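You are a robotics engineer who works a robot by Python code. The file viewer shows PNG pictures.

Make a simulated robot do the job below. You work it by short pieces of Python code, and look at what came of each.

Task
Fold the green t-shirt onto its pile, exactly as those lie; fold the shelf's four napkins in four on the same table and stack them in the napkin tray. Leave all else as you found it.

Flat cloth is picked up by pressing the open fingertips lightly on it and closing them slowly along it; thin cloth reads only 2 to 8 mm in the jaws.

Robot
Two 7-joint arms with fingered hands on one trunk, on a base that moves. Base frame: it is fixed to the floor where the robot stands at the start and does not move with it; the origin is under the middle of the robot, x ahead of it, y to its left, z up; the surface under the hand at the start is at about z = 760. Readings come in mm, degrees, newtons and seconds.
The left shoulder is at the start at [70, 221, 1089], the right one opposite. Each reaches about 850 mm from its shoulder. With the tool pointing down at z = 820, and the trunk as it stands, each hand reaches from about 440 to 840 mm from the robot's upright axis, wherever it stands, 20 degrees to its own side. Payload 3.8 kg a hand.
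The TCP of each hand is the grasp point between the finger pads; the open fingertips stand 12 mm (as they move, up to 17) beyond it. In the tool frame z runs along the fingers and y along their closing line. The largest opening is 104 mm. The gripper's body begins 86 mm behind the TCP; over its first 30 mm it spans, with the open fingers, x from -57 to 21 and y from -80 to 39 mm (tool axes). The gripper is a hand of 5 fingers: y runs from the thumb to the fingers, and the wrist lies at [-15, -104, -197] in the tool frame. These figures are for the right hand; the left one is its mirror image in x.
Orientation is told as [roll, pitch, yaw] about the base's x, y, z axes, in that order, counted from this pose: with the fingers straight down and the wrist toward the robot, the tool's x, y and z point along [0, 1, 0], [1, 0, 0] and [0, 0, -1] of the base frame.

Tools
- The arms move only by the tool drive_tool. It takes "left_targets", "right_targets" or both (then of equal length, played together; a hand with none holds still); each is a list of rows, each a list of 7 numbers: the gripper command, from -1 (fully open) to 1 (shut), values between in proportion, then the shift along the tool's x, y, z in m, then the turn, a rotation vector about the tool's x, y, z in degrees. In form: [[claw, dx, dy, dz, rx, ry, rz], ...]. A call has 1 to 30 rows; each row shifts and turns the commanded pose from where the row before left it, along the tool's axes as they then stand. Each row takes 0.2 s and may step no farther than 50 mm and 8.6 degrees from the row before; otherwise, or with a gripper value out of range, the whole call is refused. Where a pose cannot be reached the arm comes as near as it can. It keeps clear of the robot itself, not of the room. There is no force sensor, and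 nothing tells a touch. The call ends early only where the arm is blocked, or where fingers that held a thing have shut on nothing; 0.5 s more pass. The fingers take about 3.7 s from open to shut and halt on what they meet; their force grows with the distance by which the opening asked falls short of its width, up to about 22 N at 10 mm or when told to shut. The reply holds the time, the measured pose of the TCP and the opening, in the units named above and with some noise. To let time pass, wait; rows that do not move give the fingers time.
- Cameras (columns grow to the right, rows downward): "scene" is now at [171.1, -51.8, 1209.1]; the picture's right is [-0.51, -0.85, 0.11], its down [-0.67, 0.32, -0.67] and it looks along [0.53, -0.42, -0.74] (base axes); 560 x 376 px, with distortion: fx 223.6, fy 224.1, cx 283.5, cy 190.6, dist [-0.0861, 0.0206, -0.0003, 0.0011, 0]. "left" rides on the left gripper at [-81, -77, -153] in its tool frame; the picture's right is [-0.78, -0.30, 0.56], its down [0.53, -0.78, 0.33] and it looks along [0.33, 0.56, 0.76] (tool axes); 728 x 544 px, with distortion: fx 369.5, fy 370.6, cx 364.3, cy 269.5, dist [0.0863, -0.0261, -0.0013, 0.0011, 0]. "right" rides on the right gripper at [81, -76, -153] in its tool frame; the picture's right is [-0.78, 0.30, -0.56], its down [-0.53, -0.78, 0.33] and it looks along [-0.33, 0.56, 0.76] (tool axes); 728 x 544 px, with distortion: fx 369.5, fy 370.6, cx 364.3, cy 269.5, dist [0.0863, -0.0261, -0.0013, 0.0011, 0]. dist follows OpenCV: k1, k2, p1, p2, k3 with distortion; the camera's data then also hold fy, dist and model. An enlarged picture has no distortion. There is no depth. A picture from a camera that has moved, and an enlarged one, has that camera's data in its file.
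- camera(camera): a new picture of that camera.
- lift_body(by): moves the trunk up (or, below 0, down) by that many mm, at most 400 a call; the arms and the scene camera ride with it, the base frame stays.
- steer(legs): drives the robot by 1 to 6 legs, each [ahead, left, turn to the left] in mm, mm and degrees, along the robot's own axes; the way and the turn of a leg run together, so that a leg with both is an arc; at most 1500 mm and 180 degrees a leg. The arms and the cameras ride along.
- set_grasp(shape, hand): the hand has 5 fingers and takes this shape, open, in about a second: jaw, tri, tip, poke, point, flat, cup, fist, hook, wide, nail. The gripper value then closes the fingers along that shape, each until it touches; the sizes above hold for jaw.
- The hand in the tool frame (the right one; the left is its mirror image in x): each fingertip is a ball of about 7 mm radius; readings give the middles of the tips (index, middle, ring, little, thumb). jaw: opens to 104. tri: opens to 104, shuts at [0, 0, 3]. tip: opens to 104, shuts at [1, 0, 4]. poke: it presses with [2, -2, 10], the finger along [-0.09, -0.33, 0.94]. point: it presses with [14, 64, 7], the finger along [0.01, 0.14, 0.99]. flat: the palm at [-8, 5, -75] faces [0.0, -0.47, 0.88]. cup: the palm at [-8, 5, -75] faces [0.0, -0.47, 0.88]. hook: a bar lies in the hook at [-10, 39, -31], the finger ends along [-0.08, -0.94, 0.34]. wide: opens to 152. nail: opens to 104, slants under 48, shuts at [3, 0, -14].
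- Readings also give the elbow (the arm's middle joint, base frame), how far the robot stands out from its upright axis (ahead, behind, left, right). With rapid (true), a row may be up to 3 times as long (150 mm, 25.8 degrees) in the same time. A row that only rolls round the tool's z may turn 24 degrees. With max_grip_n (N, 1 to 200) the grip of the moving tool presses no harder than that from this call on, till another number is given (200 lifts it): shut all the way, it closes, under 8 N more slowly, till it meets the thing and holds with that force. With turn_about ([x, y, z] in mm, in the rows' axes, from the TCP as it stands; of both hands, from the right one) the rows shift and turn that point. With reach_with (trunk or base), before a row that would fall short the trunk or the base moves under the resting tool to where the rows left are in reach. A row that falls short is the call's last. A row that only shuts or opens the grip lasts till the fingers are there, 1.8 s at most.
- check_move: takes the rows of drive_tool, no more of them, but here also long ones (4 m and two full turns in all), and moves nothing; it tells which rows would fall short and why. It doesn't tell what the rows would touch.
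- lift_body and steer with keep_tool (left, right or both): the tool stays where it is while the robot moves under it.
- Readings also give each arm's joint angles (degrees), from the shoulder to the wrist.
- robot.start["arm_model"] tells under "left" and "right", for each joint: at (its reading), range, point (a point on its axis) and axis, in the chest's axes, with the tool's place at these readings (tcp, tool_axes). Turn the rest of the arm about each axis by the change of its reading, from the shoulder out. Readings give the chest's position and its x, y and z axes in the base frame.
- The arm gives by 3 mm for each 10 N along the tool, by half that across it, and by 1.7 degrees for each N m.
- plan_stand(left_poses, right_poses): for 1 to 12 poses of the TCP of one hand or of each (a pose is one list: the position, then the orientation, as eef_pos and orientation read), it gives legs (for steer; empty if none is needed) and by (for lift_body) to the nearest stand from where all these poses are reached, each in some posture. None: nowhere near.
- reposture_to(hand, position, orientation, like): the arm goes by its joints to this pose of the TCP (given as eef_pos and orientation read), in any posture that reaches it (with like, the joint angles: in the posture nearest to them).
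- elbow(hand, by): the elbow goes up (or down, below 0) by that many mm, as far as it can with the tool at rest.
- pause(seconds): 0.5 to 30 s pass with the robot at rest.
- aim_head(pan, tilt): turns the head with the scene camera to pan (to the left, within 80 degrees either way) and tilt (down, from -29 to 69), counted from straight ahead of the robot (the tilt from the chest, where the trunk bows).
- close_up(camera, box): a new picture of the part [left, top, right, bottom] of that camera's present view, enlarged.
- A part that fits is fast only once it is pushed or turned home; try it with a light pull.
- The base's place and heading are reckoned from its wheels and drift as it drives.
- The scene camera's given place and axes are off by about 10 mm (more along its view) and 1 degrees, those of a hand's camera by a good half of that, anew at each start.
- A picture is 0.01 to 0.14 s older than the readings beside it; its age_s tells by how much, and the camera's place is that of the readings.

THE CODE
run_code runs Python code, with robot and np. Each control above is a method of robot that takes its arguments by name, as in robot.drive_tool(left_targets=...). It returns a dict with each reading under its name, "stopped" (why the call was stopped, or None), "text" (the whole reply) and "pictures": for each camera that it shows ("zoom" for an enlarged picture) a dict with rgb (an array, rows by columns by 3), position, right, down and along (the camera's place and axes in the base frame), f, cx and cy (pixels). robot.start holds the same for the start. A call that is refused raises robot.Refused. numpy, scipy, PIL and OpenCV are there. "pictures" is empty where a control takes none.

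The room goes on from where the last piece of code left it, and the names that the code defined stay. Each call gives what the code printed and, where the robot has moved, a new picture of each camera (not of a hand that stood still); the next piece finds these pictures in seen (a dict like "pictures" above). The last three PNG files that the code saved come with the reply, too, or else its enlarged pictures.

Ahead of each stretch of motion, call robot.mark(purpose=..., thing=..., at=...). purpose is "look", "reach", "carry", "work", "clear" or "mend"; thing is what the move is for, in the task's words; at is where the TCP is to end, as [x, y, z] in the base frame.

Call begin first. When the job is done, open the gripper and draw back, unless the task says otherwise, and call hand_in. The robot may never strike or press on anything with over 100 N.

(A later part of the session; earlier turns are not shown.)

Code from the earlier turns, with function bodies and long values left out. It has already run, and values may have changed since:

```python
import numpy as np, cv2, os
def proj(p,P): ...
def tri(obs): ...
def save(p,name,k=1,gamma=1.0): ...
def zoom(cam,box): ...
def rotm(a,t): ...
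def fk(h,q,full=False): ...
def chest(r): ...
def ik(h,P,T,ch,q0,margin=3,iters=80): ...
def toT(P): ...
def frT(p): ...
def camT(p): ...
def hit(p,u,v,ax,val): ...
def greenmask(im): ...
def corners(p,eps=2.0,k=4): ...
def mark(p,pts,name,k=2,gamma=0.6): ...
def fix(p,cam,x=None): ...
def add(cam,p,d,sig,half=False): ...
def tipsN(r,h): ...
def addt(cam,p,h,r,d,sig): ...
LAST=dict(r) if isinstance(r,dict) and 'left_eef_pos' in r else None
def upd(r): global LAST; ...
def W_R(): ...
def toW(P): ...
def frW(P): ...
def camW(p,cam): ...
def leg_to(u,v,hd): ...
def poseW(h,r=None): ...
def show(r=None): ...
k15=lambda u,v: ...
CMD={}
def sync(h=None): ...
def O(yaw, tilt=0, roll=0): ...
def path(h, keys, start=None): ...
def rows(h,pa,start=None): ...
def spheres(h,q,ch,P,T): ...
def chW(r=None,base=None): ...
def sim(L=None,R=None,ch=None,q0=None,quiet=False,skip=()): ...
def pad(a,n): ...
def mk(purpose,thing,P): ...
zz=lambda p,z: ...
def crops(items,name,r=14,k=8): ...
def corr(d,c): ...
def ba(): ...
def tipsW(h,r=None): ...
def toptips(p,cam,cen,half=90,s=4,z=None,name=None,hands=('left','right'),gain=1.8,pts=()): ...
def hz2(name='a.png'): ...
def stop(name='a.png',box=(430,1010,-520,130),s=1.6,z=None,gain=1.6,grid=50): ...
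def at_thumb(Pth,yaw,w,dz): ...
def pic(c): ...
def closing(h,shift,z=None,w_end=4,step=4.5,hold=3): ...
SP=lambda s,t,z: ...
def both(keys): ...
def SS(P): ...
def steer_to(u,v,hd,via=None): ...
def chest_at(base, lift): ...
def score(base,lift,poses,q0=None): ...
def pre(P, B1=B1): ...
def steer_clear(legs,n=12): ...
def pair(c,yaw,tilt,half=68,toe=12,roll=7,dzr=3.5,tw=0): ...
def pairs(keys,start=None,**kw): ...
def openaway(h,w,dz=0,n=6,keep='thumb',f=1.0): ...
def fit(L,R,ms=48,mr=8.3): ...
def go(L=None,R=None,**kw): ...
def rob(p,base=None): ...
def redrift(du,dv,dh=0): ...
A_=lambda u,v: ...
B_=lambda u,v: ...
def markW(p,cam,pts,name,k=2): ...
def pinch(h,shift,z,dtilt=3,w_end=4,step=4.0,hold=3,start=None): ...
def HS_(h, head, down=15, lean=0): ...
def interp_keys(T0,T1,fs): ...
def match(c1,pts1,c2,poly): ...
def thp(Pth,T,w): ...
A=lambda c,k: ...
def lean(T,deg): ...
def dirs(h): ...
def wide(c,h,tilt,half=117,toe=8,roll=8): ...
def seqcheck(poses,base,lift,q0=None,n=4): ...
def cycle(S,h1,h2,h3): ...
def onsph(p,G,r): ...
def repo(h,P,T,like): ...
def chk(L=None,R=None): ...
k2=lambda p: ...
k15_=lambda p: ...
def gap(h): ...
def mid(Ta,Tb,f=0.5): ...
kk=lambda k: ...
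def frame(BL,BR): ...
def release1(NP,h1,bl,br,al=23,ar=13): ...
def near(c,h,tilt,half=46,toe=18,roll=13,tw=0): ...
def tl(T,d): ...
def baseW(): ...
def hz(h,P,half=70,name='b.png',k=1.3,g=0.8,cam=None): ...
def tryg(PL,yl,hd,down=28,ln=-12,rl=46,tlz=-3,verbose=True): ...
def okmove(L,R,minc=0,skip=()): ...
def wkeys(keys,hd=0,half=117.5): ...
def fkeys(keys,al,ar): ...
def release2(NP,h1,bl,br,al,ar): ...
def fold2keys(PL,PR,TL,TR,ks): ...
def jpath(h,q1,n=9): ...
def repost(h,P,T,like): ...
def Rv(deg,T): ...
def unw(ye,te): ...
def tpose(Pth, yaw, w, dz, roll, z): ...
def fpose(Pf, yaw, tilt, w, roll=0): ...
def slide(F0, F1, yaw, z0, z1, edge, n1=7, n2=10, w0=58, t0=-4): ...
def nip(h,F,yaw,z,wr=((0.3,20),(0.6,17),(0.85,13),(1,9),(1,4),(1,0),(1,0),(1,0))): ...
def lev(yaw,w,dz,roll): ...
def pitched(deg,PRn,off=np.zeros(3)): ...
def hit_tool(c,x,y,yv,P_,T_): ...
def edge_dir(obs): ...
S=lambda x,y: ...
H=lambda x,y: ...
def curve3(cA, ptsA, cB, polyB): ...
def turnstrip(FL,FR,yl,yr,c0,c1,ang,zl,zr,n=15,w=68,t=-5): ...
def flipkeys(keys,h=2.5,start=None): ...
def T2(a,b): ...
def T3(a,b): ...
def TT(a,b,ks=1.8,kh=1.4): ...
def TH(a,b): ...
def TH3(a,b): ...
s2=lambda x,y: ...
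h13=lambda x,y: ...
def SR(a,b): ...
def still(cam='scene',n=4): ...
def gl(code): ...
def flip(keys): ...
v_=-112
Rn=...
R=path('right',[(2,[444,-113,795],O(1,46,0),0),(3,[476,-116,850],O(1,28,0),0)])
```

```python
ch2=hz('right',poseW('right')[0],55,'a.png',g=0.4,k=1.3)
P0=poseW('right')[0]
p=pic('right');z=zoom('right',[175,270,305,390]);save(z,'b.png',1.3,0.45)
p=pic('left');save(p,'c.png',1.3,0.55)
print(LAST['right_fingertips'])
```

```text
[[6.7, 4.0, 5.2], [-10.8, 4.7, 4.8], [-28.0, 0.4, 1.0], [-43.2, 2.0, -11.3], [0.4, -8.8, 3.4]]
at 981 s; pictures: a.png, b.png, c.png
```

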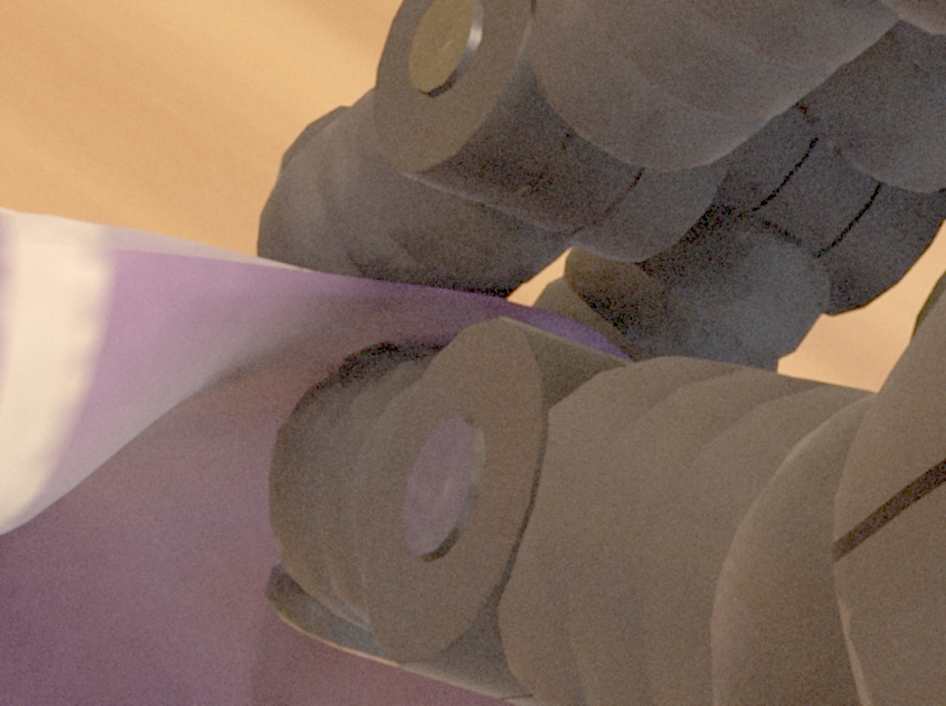

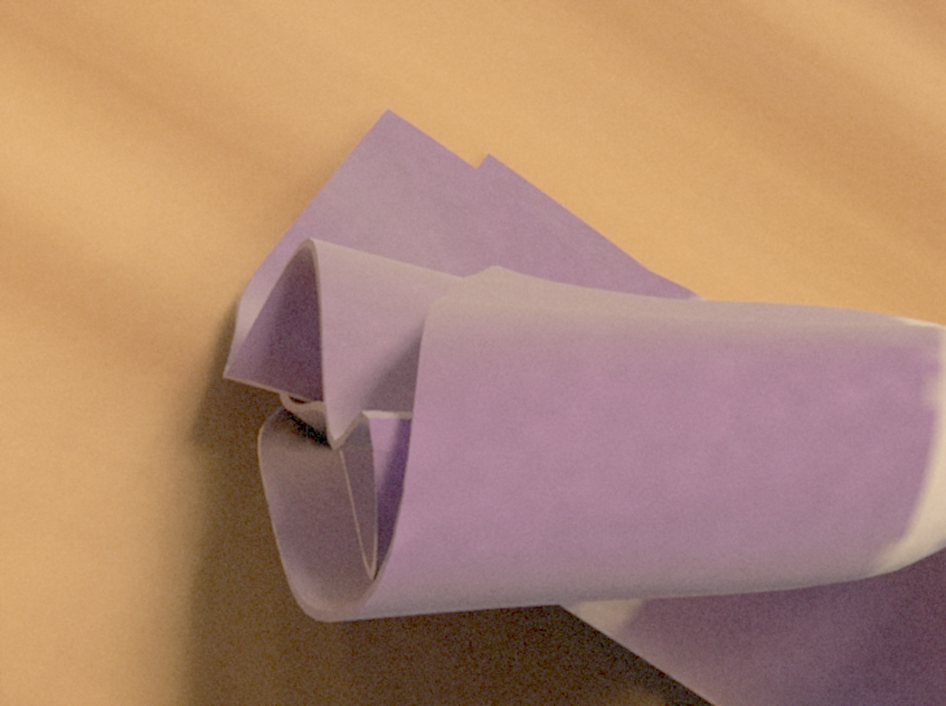

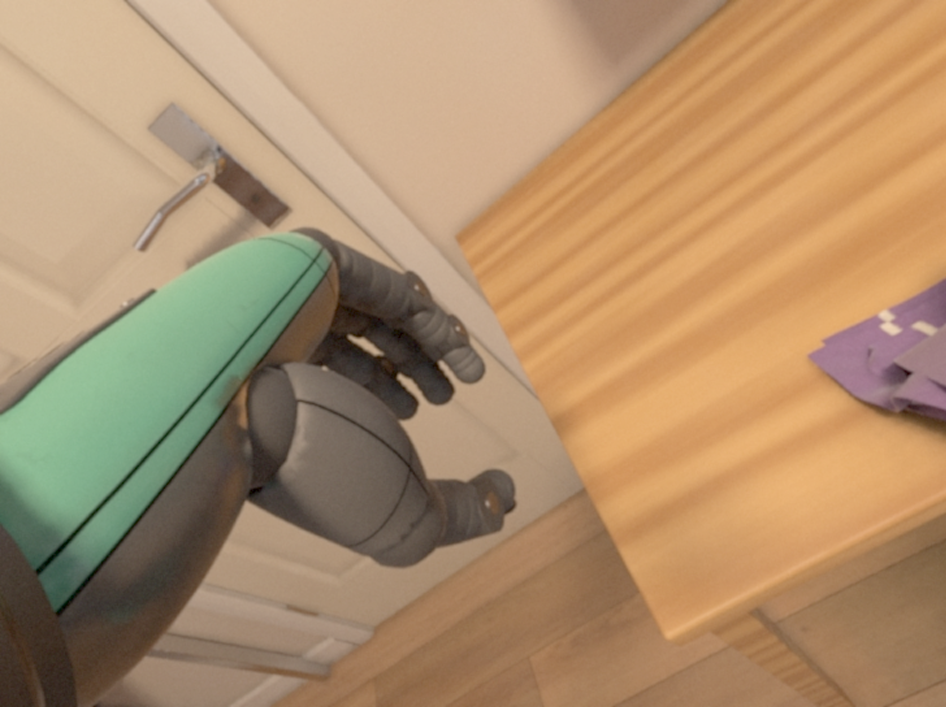

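```python
R=path('right',[(2,[452,-115,815],O(1,38,0),0),(3,[428,-113,778],O(1,50,0),0),(1,[425,-113,768],O(1,54,0),0)])
R+=path('right',[(3,*fpose([437,v_,781],1,58,16)),(3,*fpose([450,v_,780],1,61,36)),(2,*fpose([454,v_,770],1,61,33))],start=R[-1])
print(np.array([(p+T@np.array([0,-(w+15)/2,3]))[[0,2]] for p,T,w in R]).round().tolist())
if okmove(None,R,minc=5,skip=('table',)):
    mk('mend','purple napkin',R[-1][0]);go(None,R);print(tipsW('right').round(1))
    ch=hz('right',poseW('right')[0],190,'b.png',g=0.5)
    cs=stop('c.png',box=(380,680,-270,40),s=2.8)
```

```text
[[458.0, 825.0], [448.0, 808.0], [439.0, 794.0], [431.0, 782.0], [425.0, 770.0], [423.0, 760.0], [422.0, 759.0], [421.0, 758.0], [420.0, 755.0], [420.0, 751.0], [422.0, 743.0], [424.0, 736.0], [427.0, 732.0], [430.0, 729.0]]
ik {'left': (0, 0), 'right': (np.float64(0.1), 11)} near {} {'left': [30, 80, -15, 134, 54, -59, 46], 'right': [56, 17, -112, 97, -56, -101, 111]}
14 ['every row is in reach']
right at [ 437.  -113.4  753.6] off [-1.7 -1.2  2.6] 0.5 w 33.6
[[ 451.8 -107.5  773.7]
 [ 452.7 -123.5  774.1]
 [ 449.  -140.7  775.3]
 [ 439.7 -156.2  781.6]
 [ 427.6 -114.6  731.4]]
at 984 s; pictures: scene, right, b.png, c.png
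```

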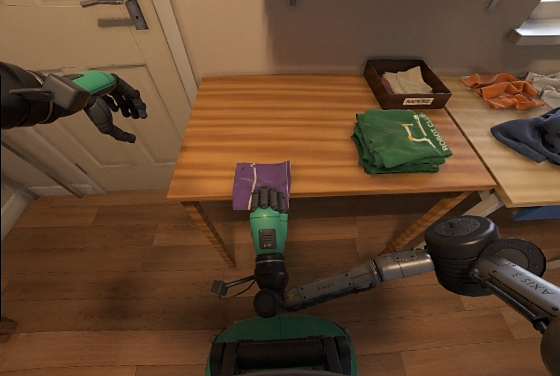

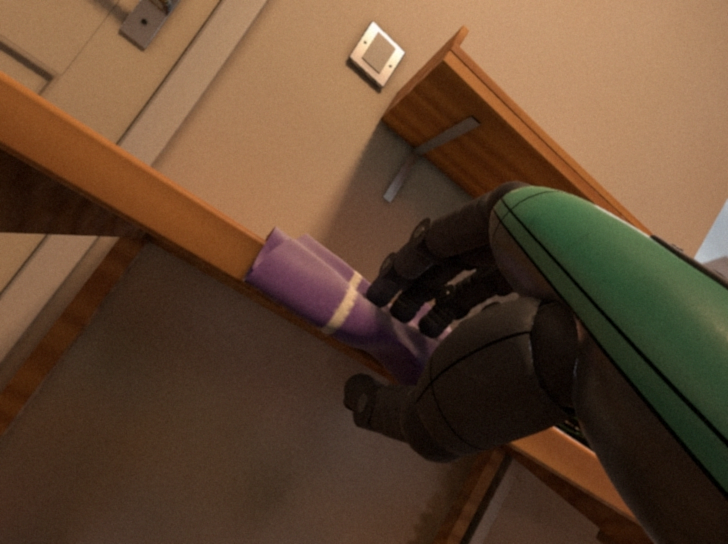

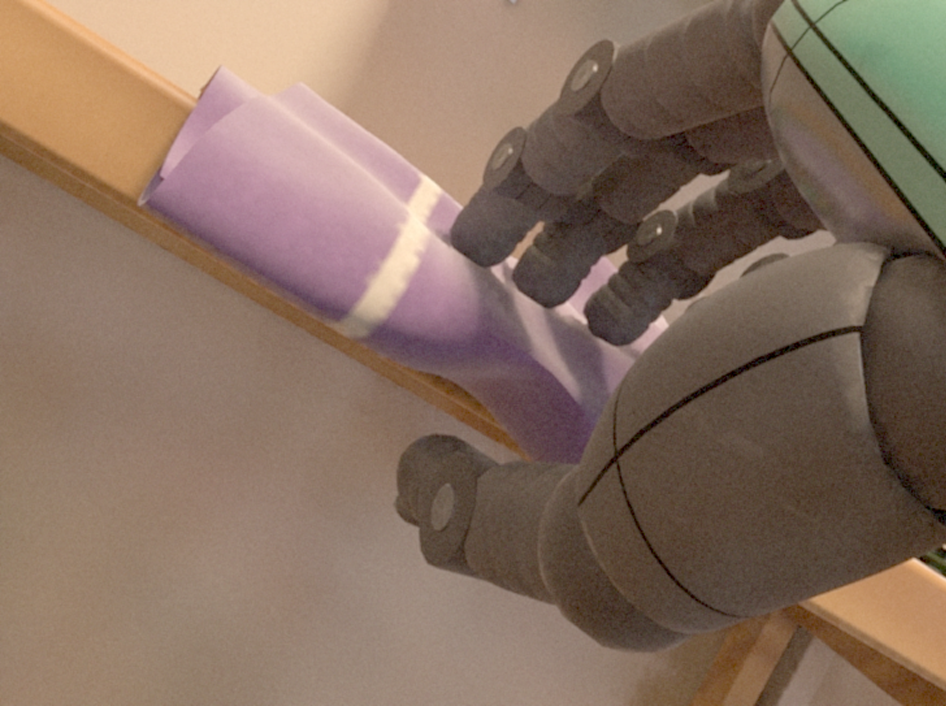

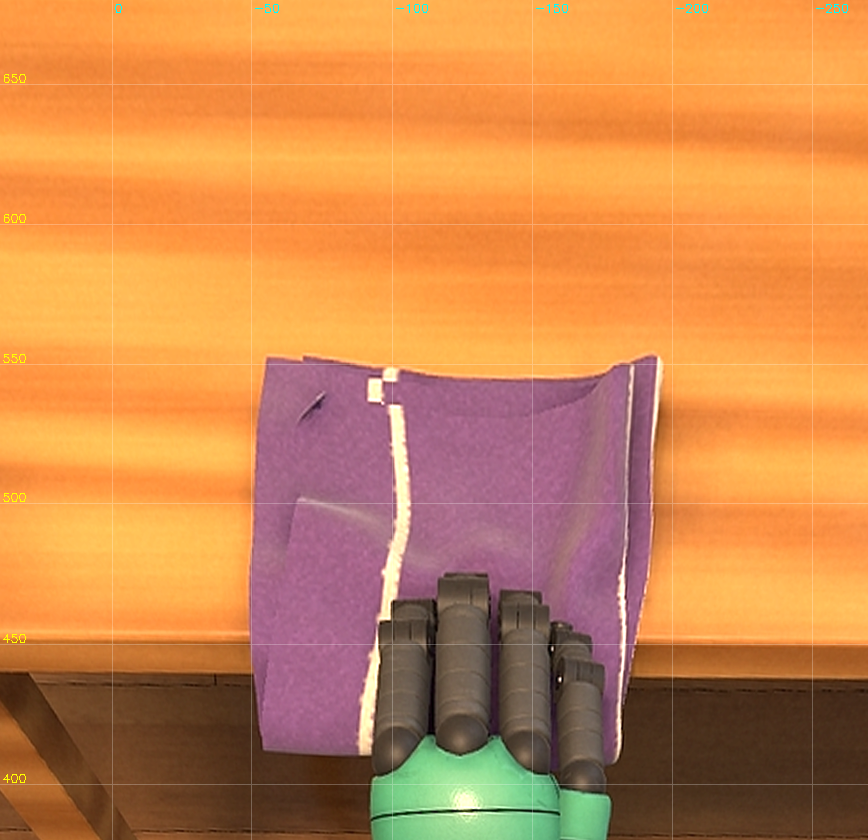

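```python
R=[fpose([p_,v_,z_],1,t,w) for p_,z_,t,w in ((454,770,64,29),(454,770,66,24),(452.5,770,66,19),(450,770.5,65,14),(448,770.5,63,9),(446.5,771,60,4),(445.5,771,57,0),(445.5,771,56,0),(445.5,771,56,0))]
print(np.array([(p+T@np.array([0,-(w+15)/2,3]))[[0,2]] for p,T,w in R]).round().tolist())
if okmove(None,R,minc=5,skip=('table',)):
    go(None,R);print(tipsW('right').round(1),gap('right'))
    ch=hz('right',poseW('right')[0],130,'b.png',g=0.5)
```

```text
[[434.0, 731.0], [437.0, 735.0], [438.0, 739.0], [437.0, 745.0], [436.0, 750.0], [436.0, 755.0], [436.0, 759.0], [436.0, 759.0], [436.0, 759.0]]
ik {'left': (0, 0), 'right': (np.float64(0.2), 1)} near {} {'left': [30, 80, -15, 134, 54, -59, 46], 'right': [57, 19, -109, 104, -51, -99, 106]}
9 ['every row is in reach']
right at [ 437.3 -113.7  768.4] off [-0.5 -1.5  1.3] 0.4 w 0.0
[[ 444.1 -107.5  769.4]
 [ 444.3 -125.1  768.2]
 [ 439.6 -142.   767.2]
 [ 429.7 -155.5  777.4]
 [ 435.1 -113.5  758. ]] [15.7 17.9]
at 987 s; pictures: scene, right, b.png
```

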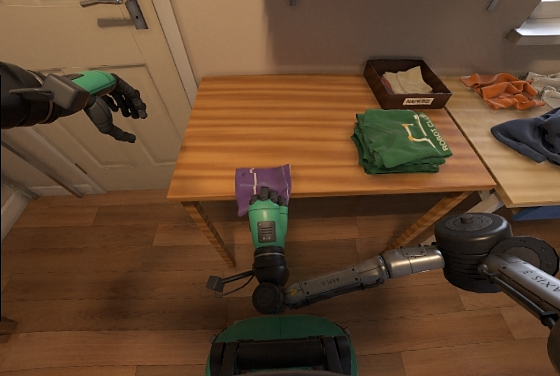

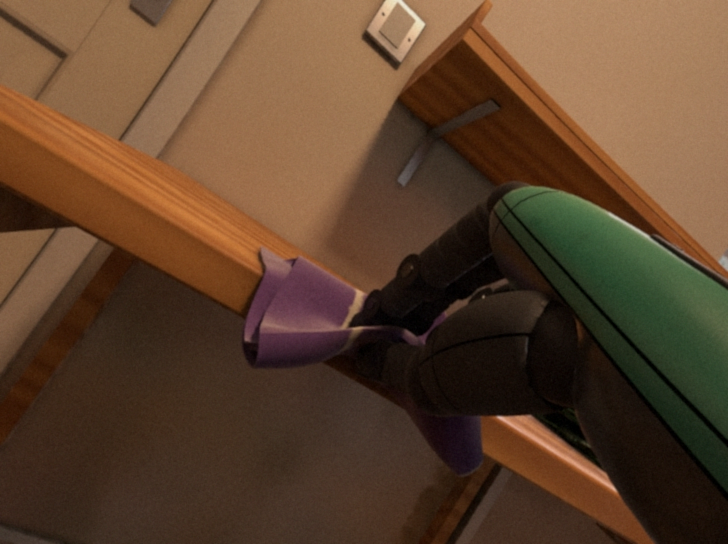

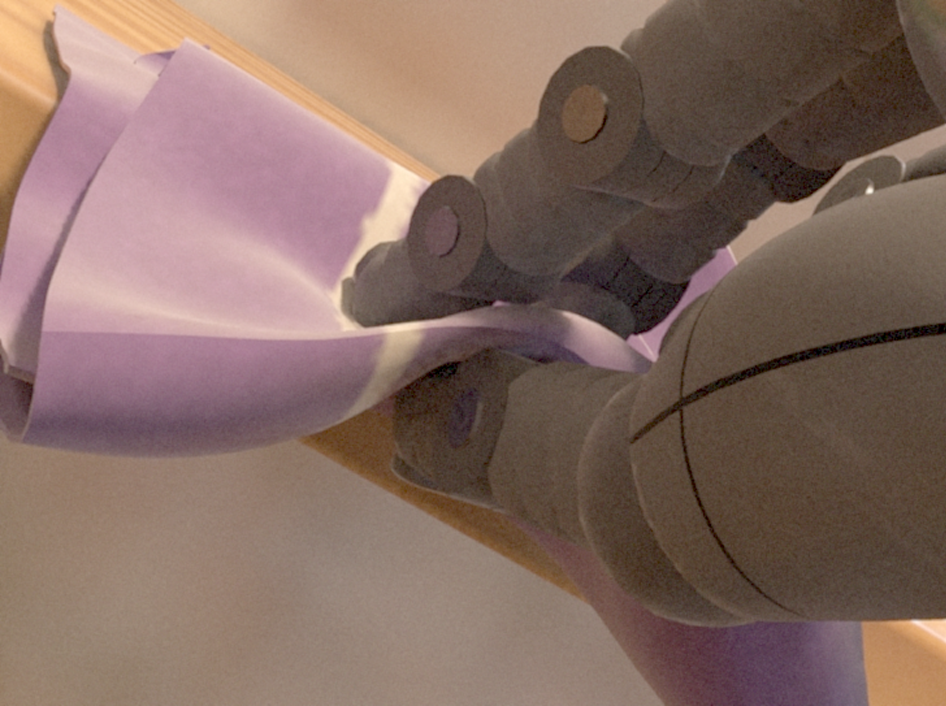

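```python
R=path('right',[(3,[444,-113,800],O(1,40,0),0),(3,[476,-116,860],O(1,22,0),0),(3,[508,-128,925],O(1,9,0),0),(3,[514,-205,970],O(3,4,0),0),(4,[495,-338,978],O(5,3,0),0)])
if okmove(None,R,minc=5,skip=('table',)):
    mk('carry','purple napkin',R[-1][0]);go(None,R);print(gap('right'))
    cs=hz('right',poseW('right')[0]-[0,0,55],70,'a.png',cam='scene',g=0.6)
    ch=hz('right',poseW('right')[0]-[0,0,40],200,'b.png',g=0.5)
```

```text
ik {'left': (0, 0), 'right': (np.float64(0.0), 15)} near {} {'left': [30, 80, -15, 134, 54, -59, 46], 'right': [65, 56, -39, 126, 54, -90, 46]}
16 ['every row is in reach']
right at [ 495.  -339.6  979.4] off [ 0.  -1.6  1.4] 0.7 w 0.0
[13.8 15.2]
at 993 s; pictures: scene, right, a.png, b.png
```

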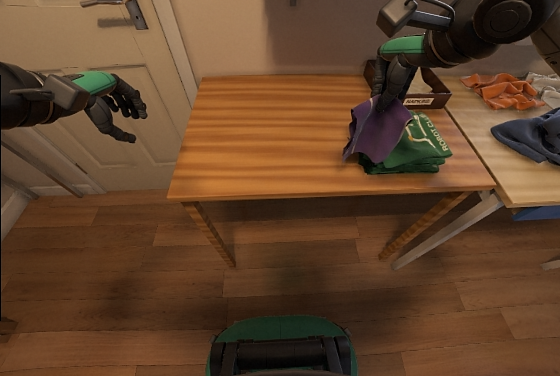

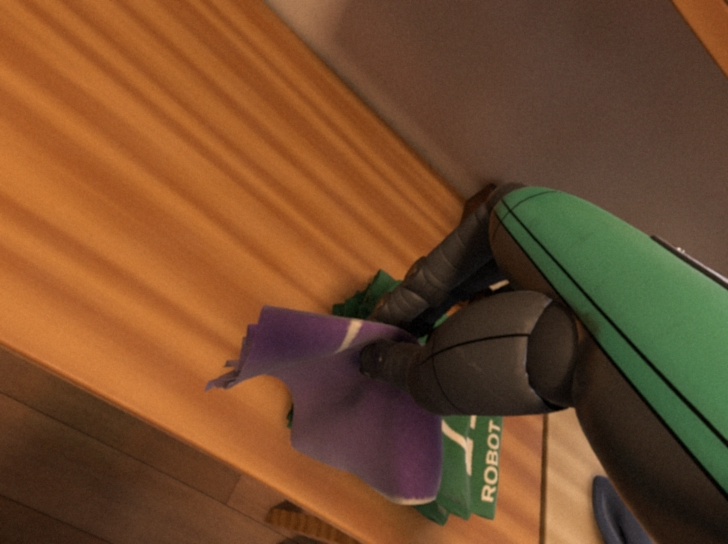

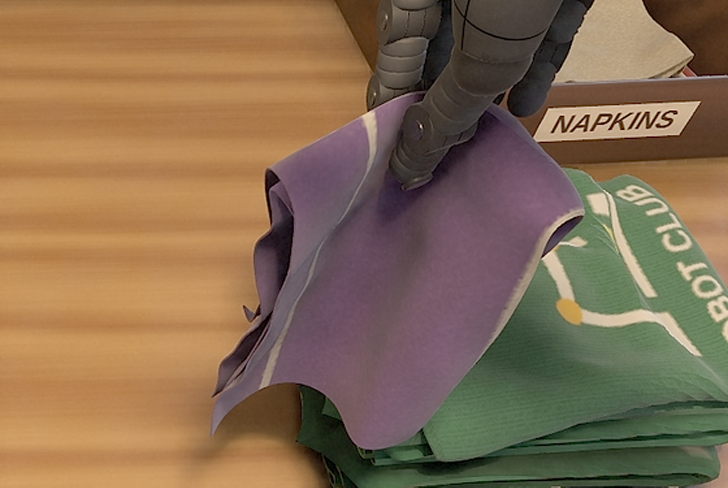

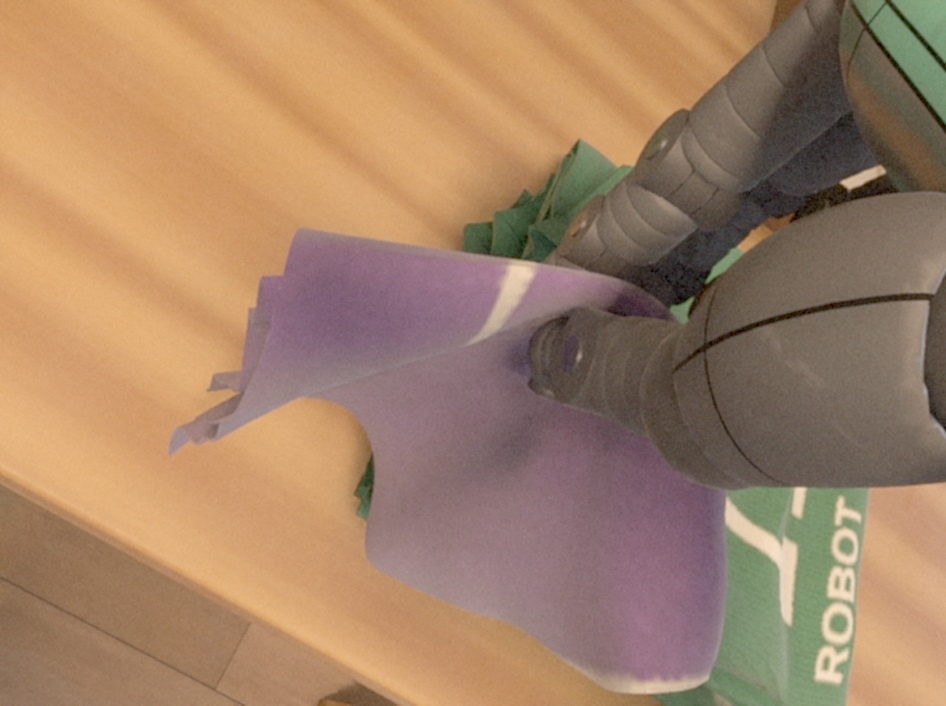

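```python
P0=poseW('right')[0]
for n_,a,b in [('TL',(266,170),(298,230)),('TR',(584,212),(712,680)),('BL',(212,436),(170,454)),('B bulge',(362,449),(368,555)),('stripe top',(369,112),(520,262))]:
    p,e=T2(a,b);print(n_,(p-P0).round(0),e)
steer_clear([(150,-440,0)]);print(baseW())
```

```text
TL [-17.  53.  -1.] [0.2, 0.2]
TR [-45. -49.   1.] [1.6, 1.6]
BL [ -27.   38. -133.] [5.5, 5.5]
B bulge [ -20.  -36. -151.] [3.5, 3.5]
stripe top [-5. 19. 12.] [0.7, 0.7]
{'shelf': (37, 'hand3', np.float64(1.0)), 'lip': (35, 'hand3', np.float64(1.0))}
[ -11.68903068 -144.4497397    -0.4       ]
at 993 s; pictures: none, as the robot has not moved
```

```python
mk('carry','purple napkin',[657,-634,978]);steer_to(150,-440,0)
upd(robot.aim_head(pan=-15,tilt=40));print(CMD['right'][0],gap('right'))
ch=hz('right',[870,-600,790],170,'b.png',g=0.6);cs=hz('right',[800,-620,830],80,'a.png',g=0.6,cam='scene',k=1.8)
pts=[[776,-518,814],[986,-511,814],[784,-731,814]]
print((proj(ch,pts)*1.3).round(),(proj(cs,pts)*1.8).round())
```

```text
base [ 1.508e+02 -4.389e+02 -4.000e-01] {'left': [-3.0, 6.4, 0.4], 'right': [-0.5, 4.7, 1.6]}
[ 657.49009569 -632.45384834  978.        ] [13.8 15.2]
[[188. 332.]
 [446.  38.]
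 [676. 674.]] [[295. 441.]
 [214. 179.]
 [738. 366.]]
at 998 s; pictures: scene, right, left, b.png, a.png
```

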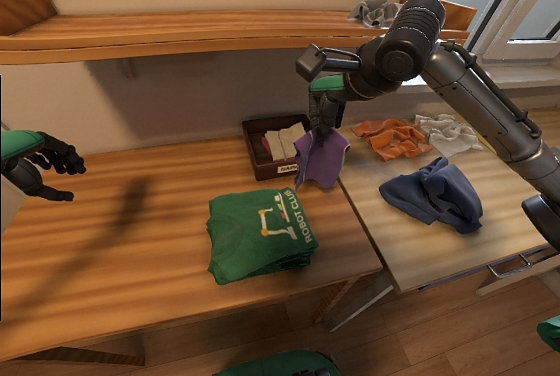

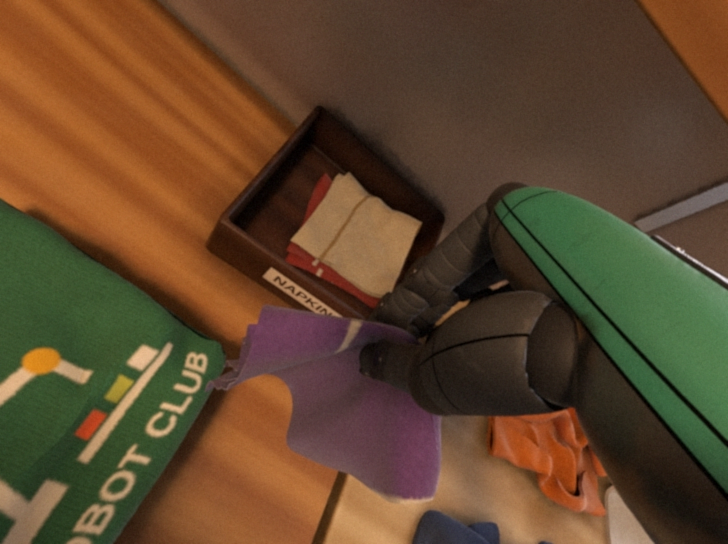

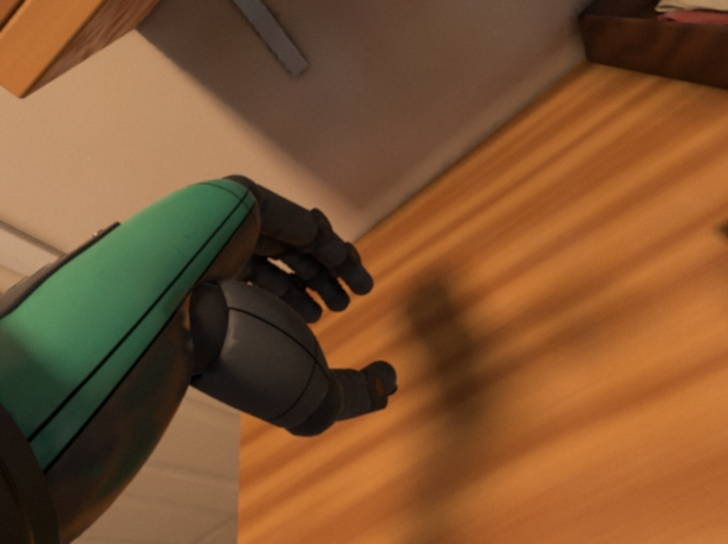

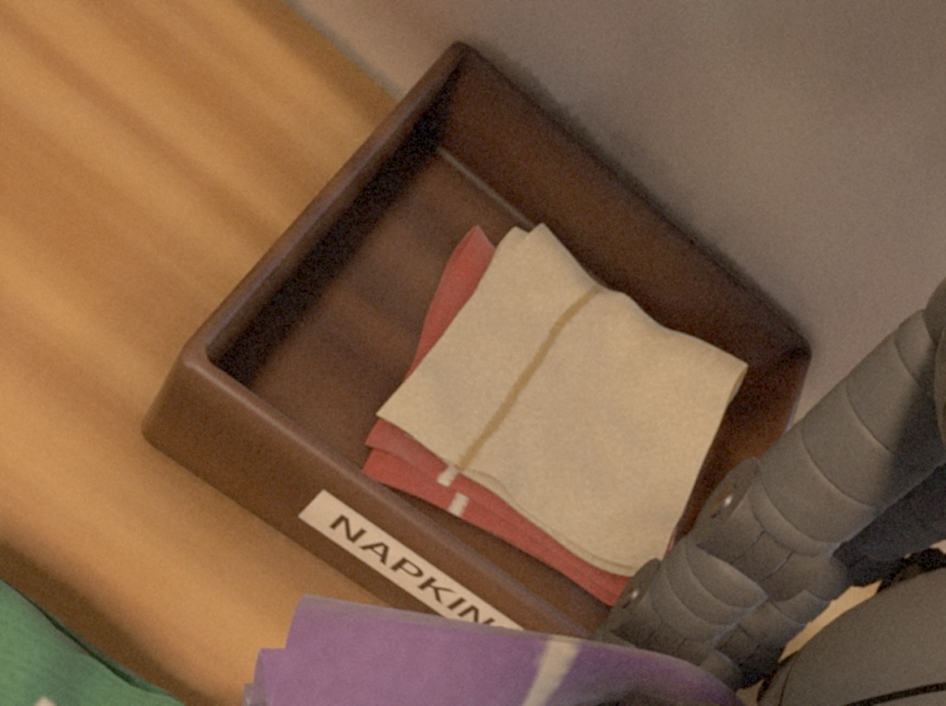

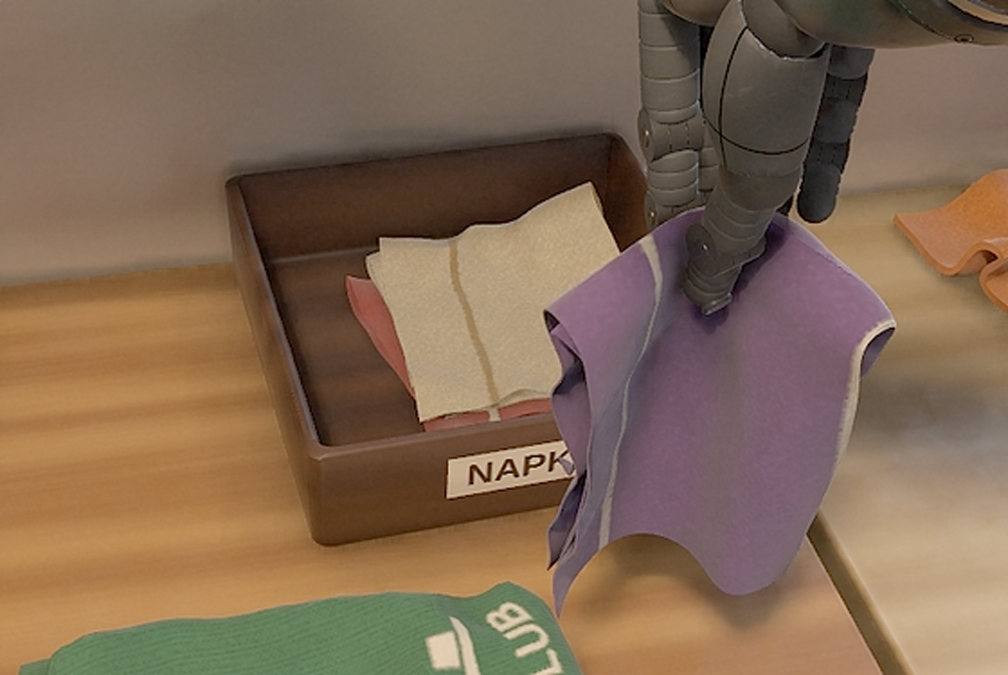

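```python
def T18(a,b): return tri([(cs,a[0]/1.8,a[1]/1.8),(ch,b[0]/1.3,b[1]/1.3)])
for n_,a,b in [('FLin',(322,445),(207,358)),('BLin',(239,183),(462,55)),('BRin',(612,138),(803,352)),('beigeBR',(590,184),(746,366)),('beigeBL',(379,238),(541,224)),('stripeB',(455,239),(596,289)),('bump',(470,227),(622,293)),('beigeFL',(420,421),(377,415)),('stripeF',(493,402),(458,470)),('redBL',(347,277),(478,226))]: print(n_,T18(a,b))
print(hit(ch,*h13(207,358),2,814),hit(ch,*h13(462,55),2,814),hit(ch,*h13(803,352),2,814))
print({h:(poseW(h)[0]-CMD[h][0]).round(1) for h in CMD},baseW())
```

```text
FLin (array([ 771.3, -528.4,  814.4]), [0.9, 0.9])
BLin (array([ 976.8, -522.4,  817.7]), [1.9, 1.9])
BRin (array([1020.9, -750.1,  792.3]), [0.5, 0.5])
beigeBR (array([ 992.9, -727.4,  781.5]), [0.5, 0.5])
beigeBL (array([ 985.6, -598.8,  767.4]), [1.9, 1.9])
stripeB (array([ 972. , -639.7,  770.5]), [2.1, 2.1])
bump (array([ 992.8, -654.5,  762.4]), [1.8, 1.8])
beigeFL (array([ 832. , -587.3,  764.2]), [1.0, 1.0])
stripeF (array([ 831.6, -626. ,  769.6]), [0.2, 0.2])
redBL (array([ 959.2, -574.8,  762.8]), [1.9, 1.9])
[ 772. -528.  814.] [ 985. -521.  814.] [ 991. -738.  814.]
{'left': array([-2.6,  4.6,  0.3]), 'right': array([-0.1,  3. ,  0.7])} [ 1.50639769e+02 -4.38748722e+02 -4.00000000e-01]
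at 998 s; pictures: none, as the robot has not moved
```

```python
redrift(4,10);CMD['right'][2]=0
R=path('right',[(3,[710,-630,958],O(10,3,0),0),(2,[734,-637,915],O(15,2,0),0)])
Rt=path('right',[(2,[780,-637,872],O(14,4,0),0),(2,[826,-637,851],O(12,8,0),0),(2,[864,-637,841],O(9,10,0),0),(2,[898,-637,829],O(6,11,0),0),(3,[924,-637,812],O(4,12,0),0)],start=R[-1])
if okmove(None,R+Rt,minc=8):
    mk('carry','purple napkin',Rt[-1][0]);go(None,R)
    cs=hz('right',poseW('right')[0]-[0,0,75],50,'a.png',cam='scene',g=0.55,k=1.8)
    ch=hz('right',poseW('right')[0]-[0,0,60],200,'b.png',g=0.5)
```

```text
ik {'left': (0, 0), 'right': (np.float64(0.0), 15)} near {('right', 'shelf'): (8, 1, 'hand3'), ('right', 'wall'): (18, 15, 'hand1'), ('right', 'lip'): (7, 1, 'hand3')} {'left': [30, 80, -15, 134, 54, -59, 46], 'right': [70, 23, -49, 54, 36, -46, 20]}
16 ['every row is in reach']
NOT RUN
at 998 s; pictures: scene
```

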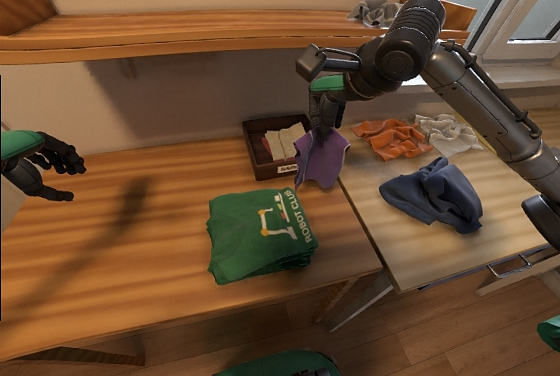

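```python
R=path('right',[(3,[702,-642,948],O(10,3,0),0),(2,[734,-639,912],O(15,2,0),0)])
Rt=path('right',[(2,[780,-637,872],O(14,4,0),0),(2,[826,-637,851],O(12,8,0),0),(2,[864,-637,841],O(9,10,0),0),(2,[898,-637,829],O(6,11,0),0),(3,[924,-637,812],O(4,12,0),0)],start=R[-1])
if okmove(None,R+Rt,minc=10):
    mk('carry','purple napkin',Rt[-1][0]);go(None,R)
    cs=hz('right',poseW('right')[0]-[0,0,75],50,'a.png',cam='scene',g=0.55,k=1.8)
    ch=hz('right',poseW('right')[0]-[0,0,60],200,'b.png',g=0.5)
```

```text
ik {'left': (0, 0), 'right': (np.float64(0.0), 15)} near {('right', 'shelf'): (19, 1, 'hand3'), ('right', 'wall'): (18, 15, 'hand1'), ('right', 'lip'): (17, 1, 'hand3')} {'left': [30, 80, -15, 134, 54, -59, 46], 'right': [70, 23, -49, 54, 36, -46, 20]}
16 ['every row is in reach']
right at [ 734.1 -638.9  912.1] off [0.1 0.1 0.1] 0.2 w 0.0
at 1001 s; pictures: scene, right, a.png, b.png
```

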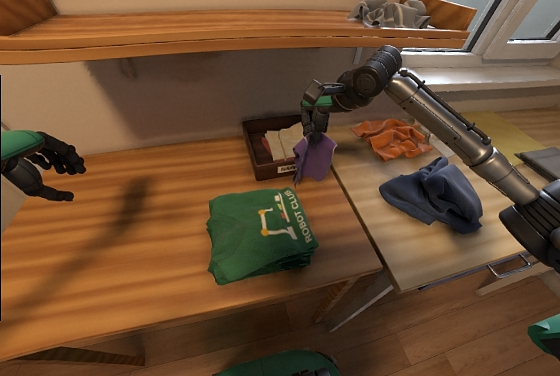

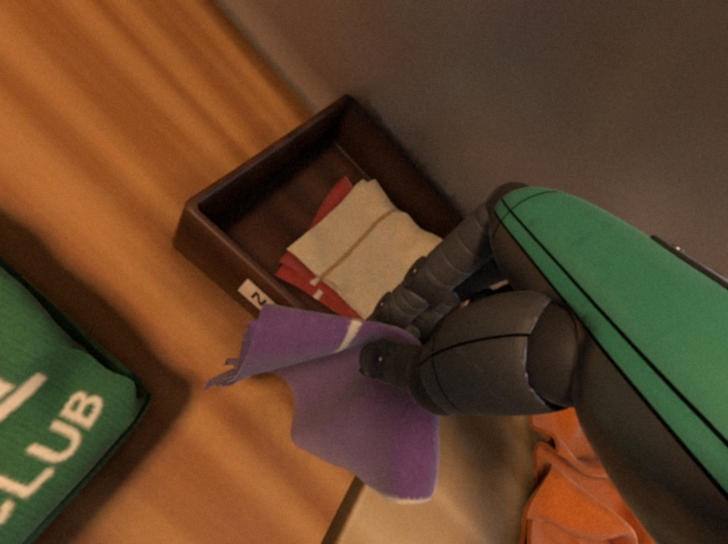

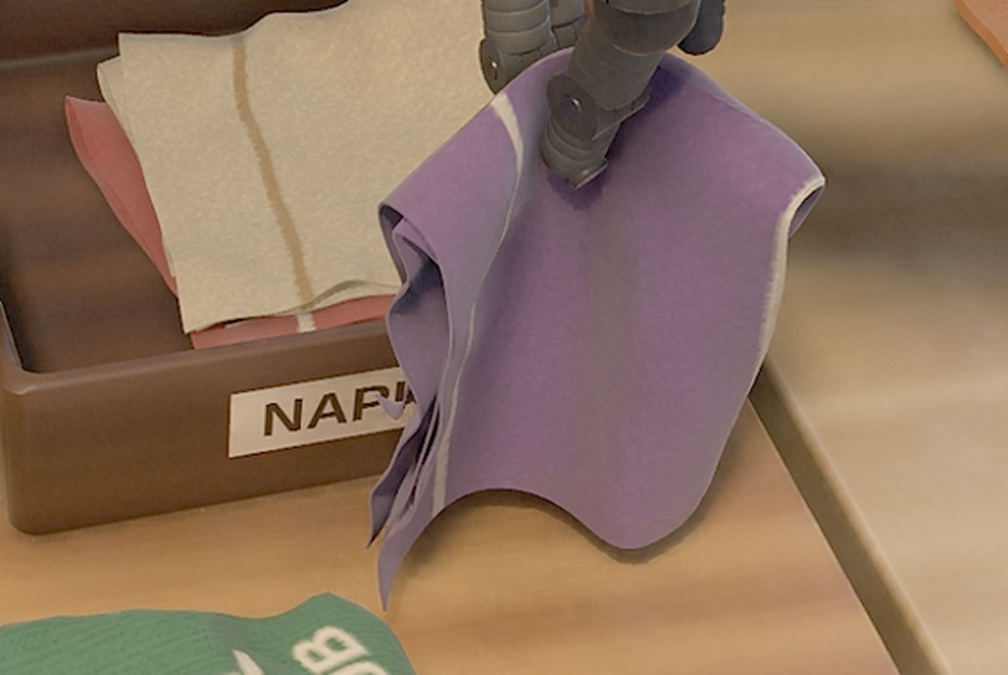

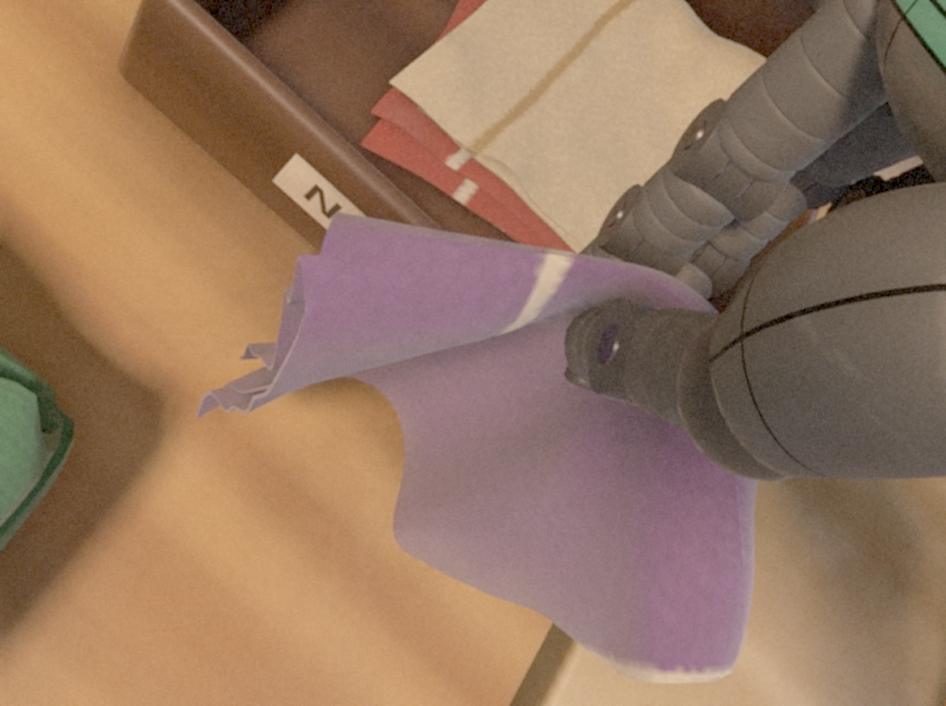

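```python
Rt=path('right',[(2,[768,-653,882],O(15,3,0),0),(2,[806,-650,859],O(13,6,0),0),(2,[842,-642,846],O(11,9,0),0),(2,[874,-638,838],O(8,10,0),0),(2,[902,-637,828],O(6,11,0),0),(3,[924,-637,812],O(4,12,0),0)])
if okmove(None,Rt,minc=10):
    go(None,Rt);print(gap('right'))
    ch=hz('right',[870,-640,785],250,'b.png',g=0.55);cs=hz('right',[870,-625,800],50,'a.png',g=0.55,cam='scene',k=1.8)
```

```text
ik {'left': (0, 0), 'right': (np.float64(0.3), 12)} near {('right', 'shelf'): (21, 3, 'wrist'), ('right', 'wall'): (18, 12, 'hand1'), ('right', 'lip'): (20, 3, 'wrist')} {'left': [30, 80, -15, 134, 54, -59, 46], 'right': [70, 23, -48, 54, 36, -46, 20]}
13 ['every row is in reach']
right at [ 923.8 -636.6  812.1] off [-0.2  0.4  0.1] 0.2 w 0.0
[13.8 15.2]
at 1004 s; pictures: scene, right, b.png, a.png
```

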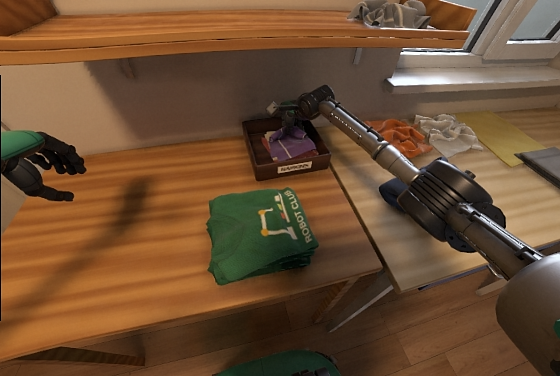

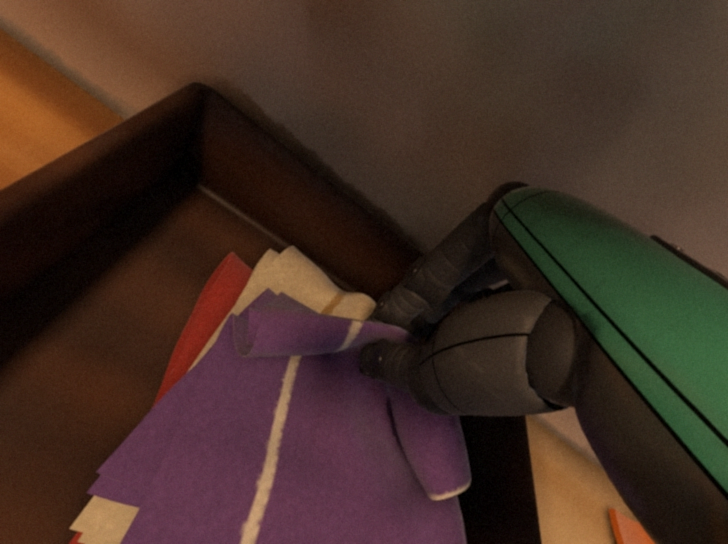

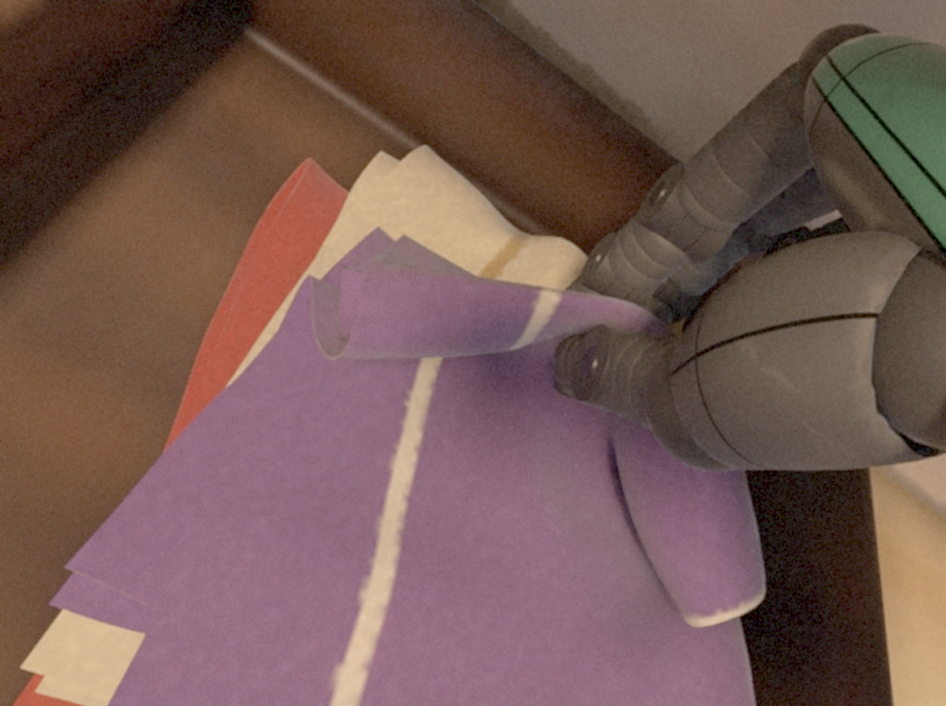

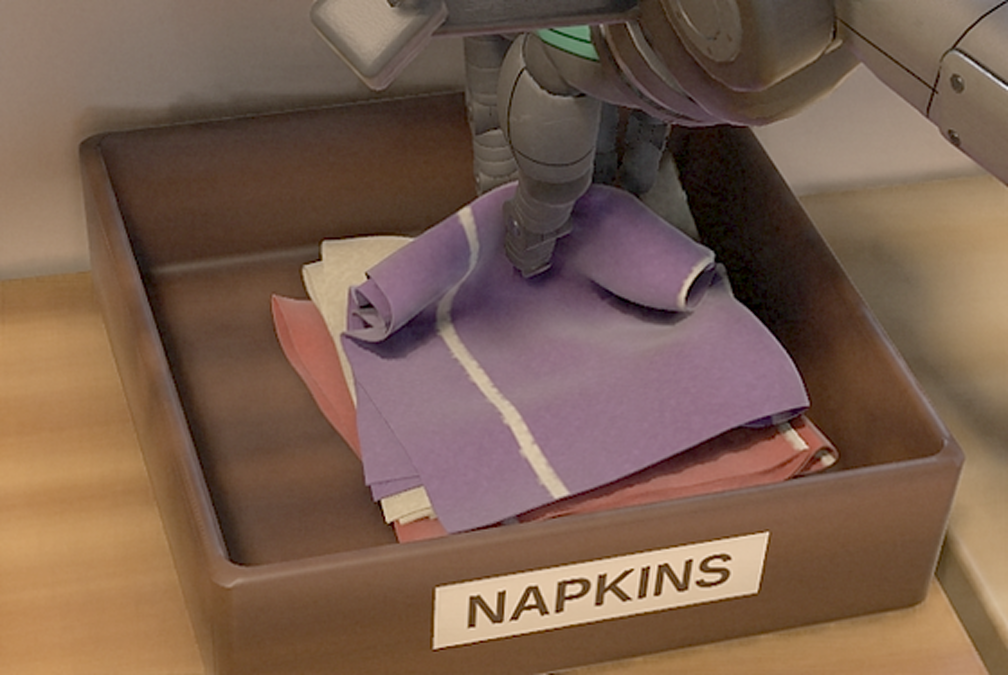

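```python
for n_,p in [('FL top',(447,536)),('FL 2',(373,500)),('FL 3',(365,482)),('stripeF',(562,497)),('FR',(808,405)),('right mid',(780,335)),('right back',(728,280)),('beigeFL',(388,520)),('redFR',(835,462))]: print(n_,hit(cs,p[0]/1.8,p[1]/1.8,2,783).round())
for n_,a,b in [('sleeveL',(383,335),(333,358)),('sleeveR',(690,310),(692,624)),('FL2',(373,500),(50,604))]: print(n_,T18(a,b))
c5=hz('right',[835,-700,785],16,'a.png',g=0.55,cam='scene',k=1.8)
```

```text
FL top [ 807. -589.  783.]
FL 2 [ 827. -571.  783.]
FL 3 [ 836. -570.  783.]
stripeF [ 817. -628.  783.]
FR [ 844. -718.  783.]
right mid [ 880. -722.  783.]
right back [ 913. -715.  783.]
beigeFL [ 817. -573.  783.]
redFR [ 815. -717.  783.]
sleeveL (array([ 894.5, -589.4,  791.7]), [0.1, 0.1])
sleeveR (array([ 879. , -688.4,  799.9]), [1.2, 1.2])
FL2 (array([ 840.3, -572.7,  771.2]), [1.0, 1.0])
at 1004 s; pictures: a.png
```

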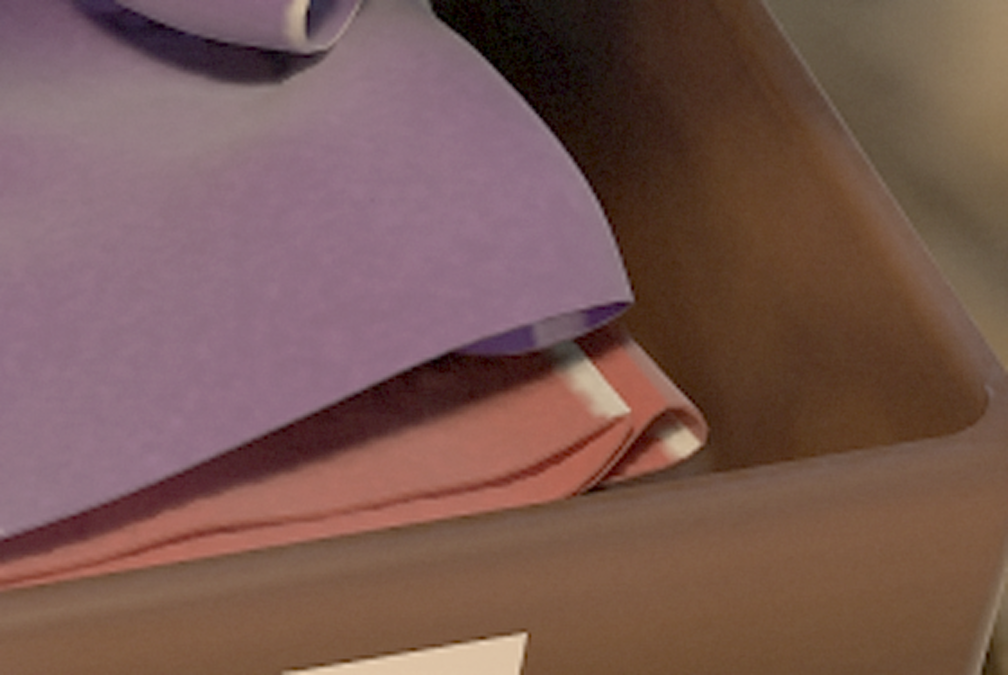

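```python
R=path('right',[(2,[931,-636,804],O(4,9,0),0),(3,[934,-635,803],O(4,8,0),16),(3,[943,-634,802],O(4,9,0),18),(2,[941,-635,828],O(4,10,0),18),(2,[915,-637,850],O(4,13,0),18),(3,[835,-637,868],O(4,16,0),20)])
_,_,w=sim(None,R)
if w[('right','lip')][0]>=8 and w[('right','wall')][0]>-8 and okmove(None,R,minc=-8):
    mk('carry','purple napkin',R[1][0]);go(None,R[:2])
    mk('clear','purple napkin',R[-1][0]);go(None,R[2:])
    ch=hz('right',[890,-640,785],230,'b.png',g=0.55);cs=hz('right',[870,-625,800],50,'a.png',g=0.55,cam='scene',k=1.8)
```

```text
ik {'left': (0, 0), 'right': (np.float64(0.3), 6)} near {('right', 'shelf'): (17, 13, 'wrist'), ('right', 'wall'): (-4, 7, 'hand1'), ('right', 'trayB'): (32, 6, 'hand1'), ('right', 'lip'): (17, 13, 'wrist')} {'left': [30, 80, -15, 134, 54, -59, 46], 'right': [59, 41, -45, 92, 31, -58, 36]}
ik {'left': (0, 0), 'right': (np.float64(0.3), 6)} near {('right', 'shelf'): (17, 13, 'wrist'), ('right', 'wall'): (-4, 7, 'hand1'), ('right', 'trayB'): (32, 6, 'hand1'), ('right', 'lip'): (17, 13, 'wrist')} {'left': [30, 80, -15, 134, 54, -59, 46], 'right': [59, 41, -45, 92, 31, -58, 36]}
15 ['every row is in reach']
right at [ 931.  -635.3  804. ] off [0.  0.7 0. ] 0.2 w 0.0
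right at [ 834.4 -636.6  868. ] off [-0.6  0.4  0. ] 0.5 w 20.8
at 1008 s; pictures: scene, right, b.png, a.png
```

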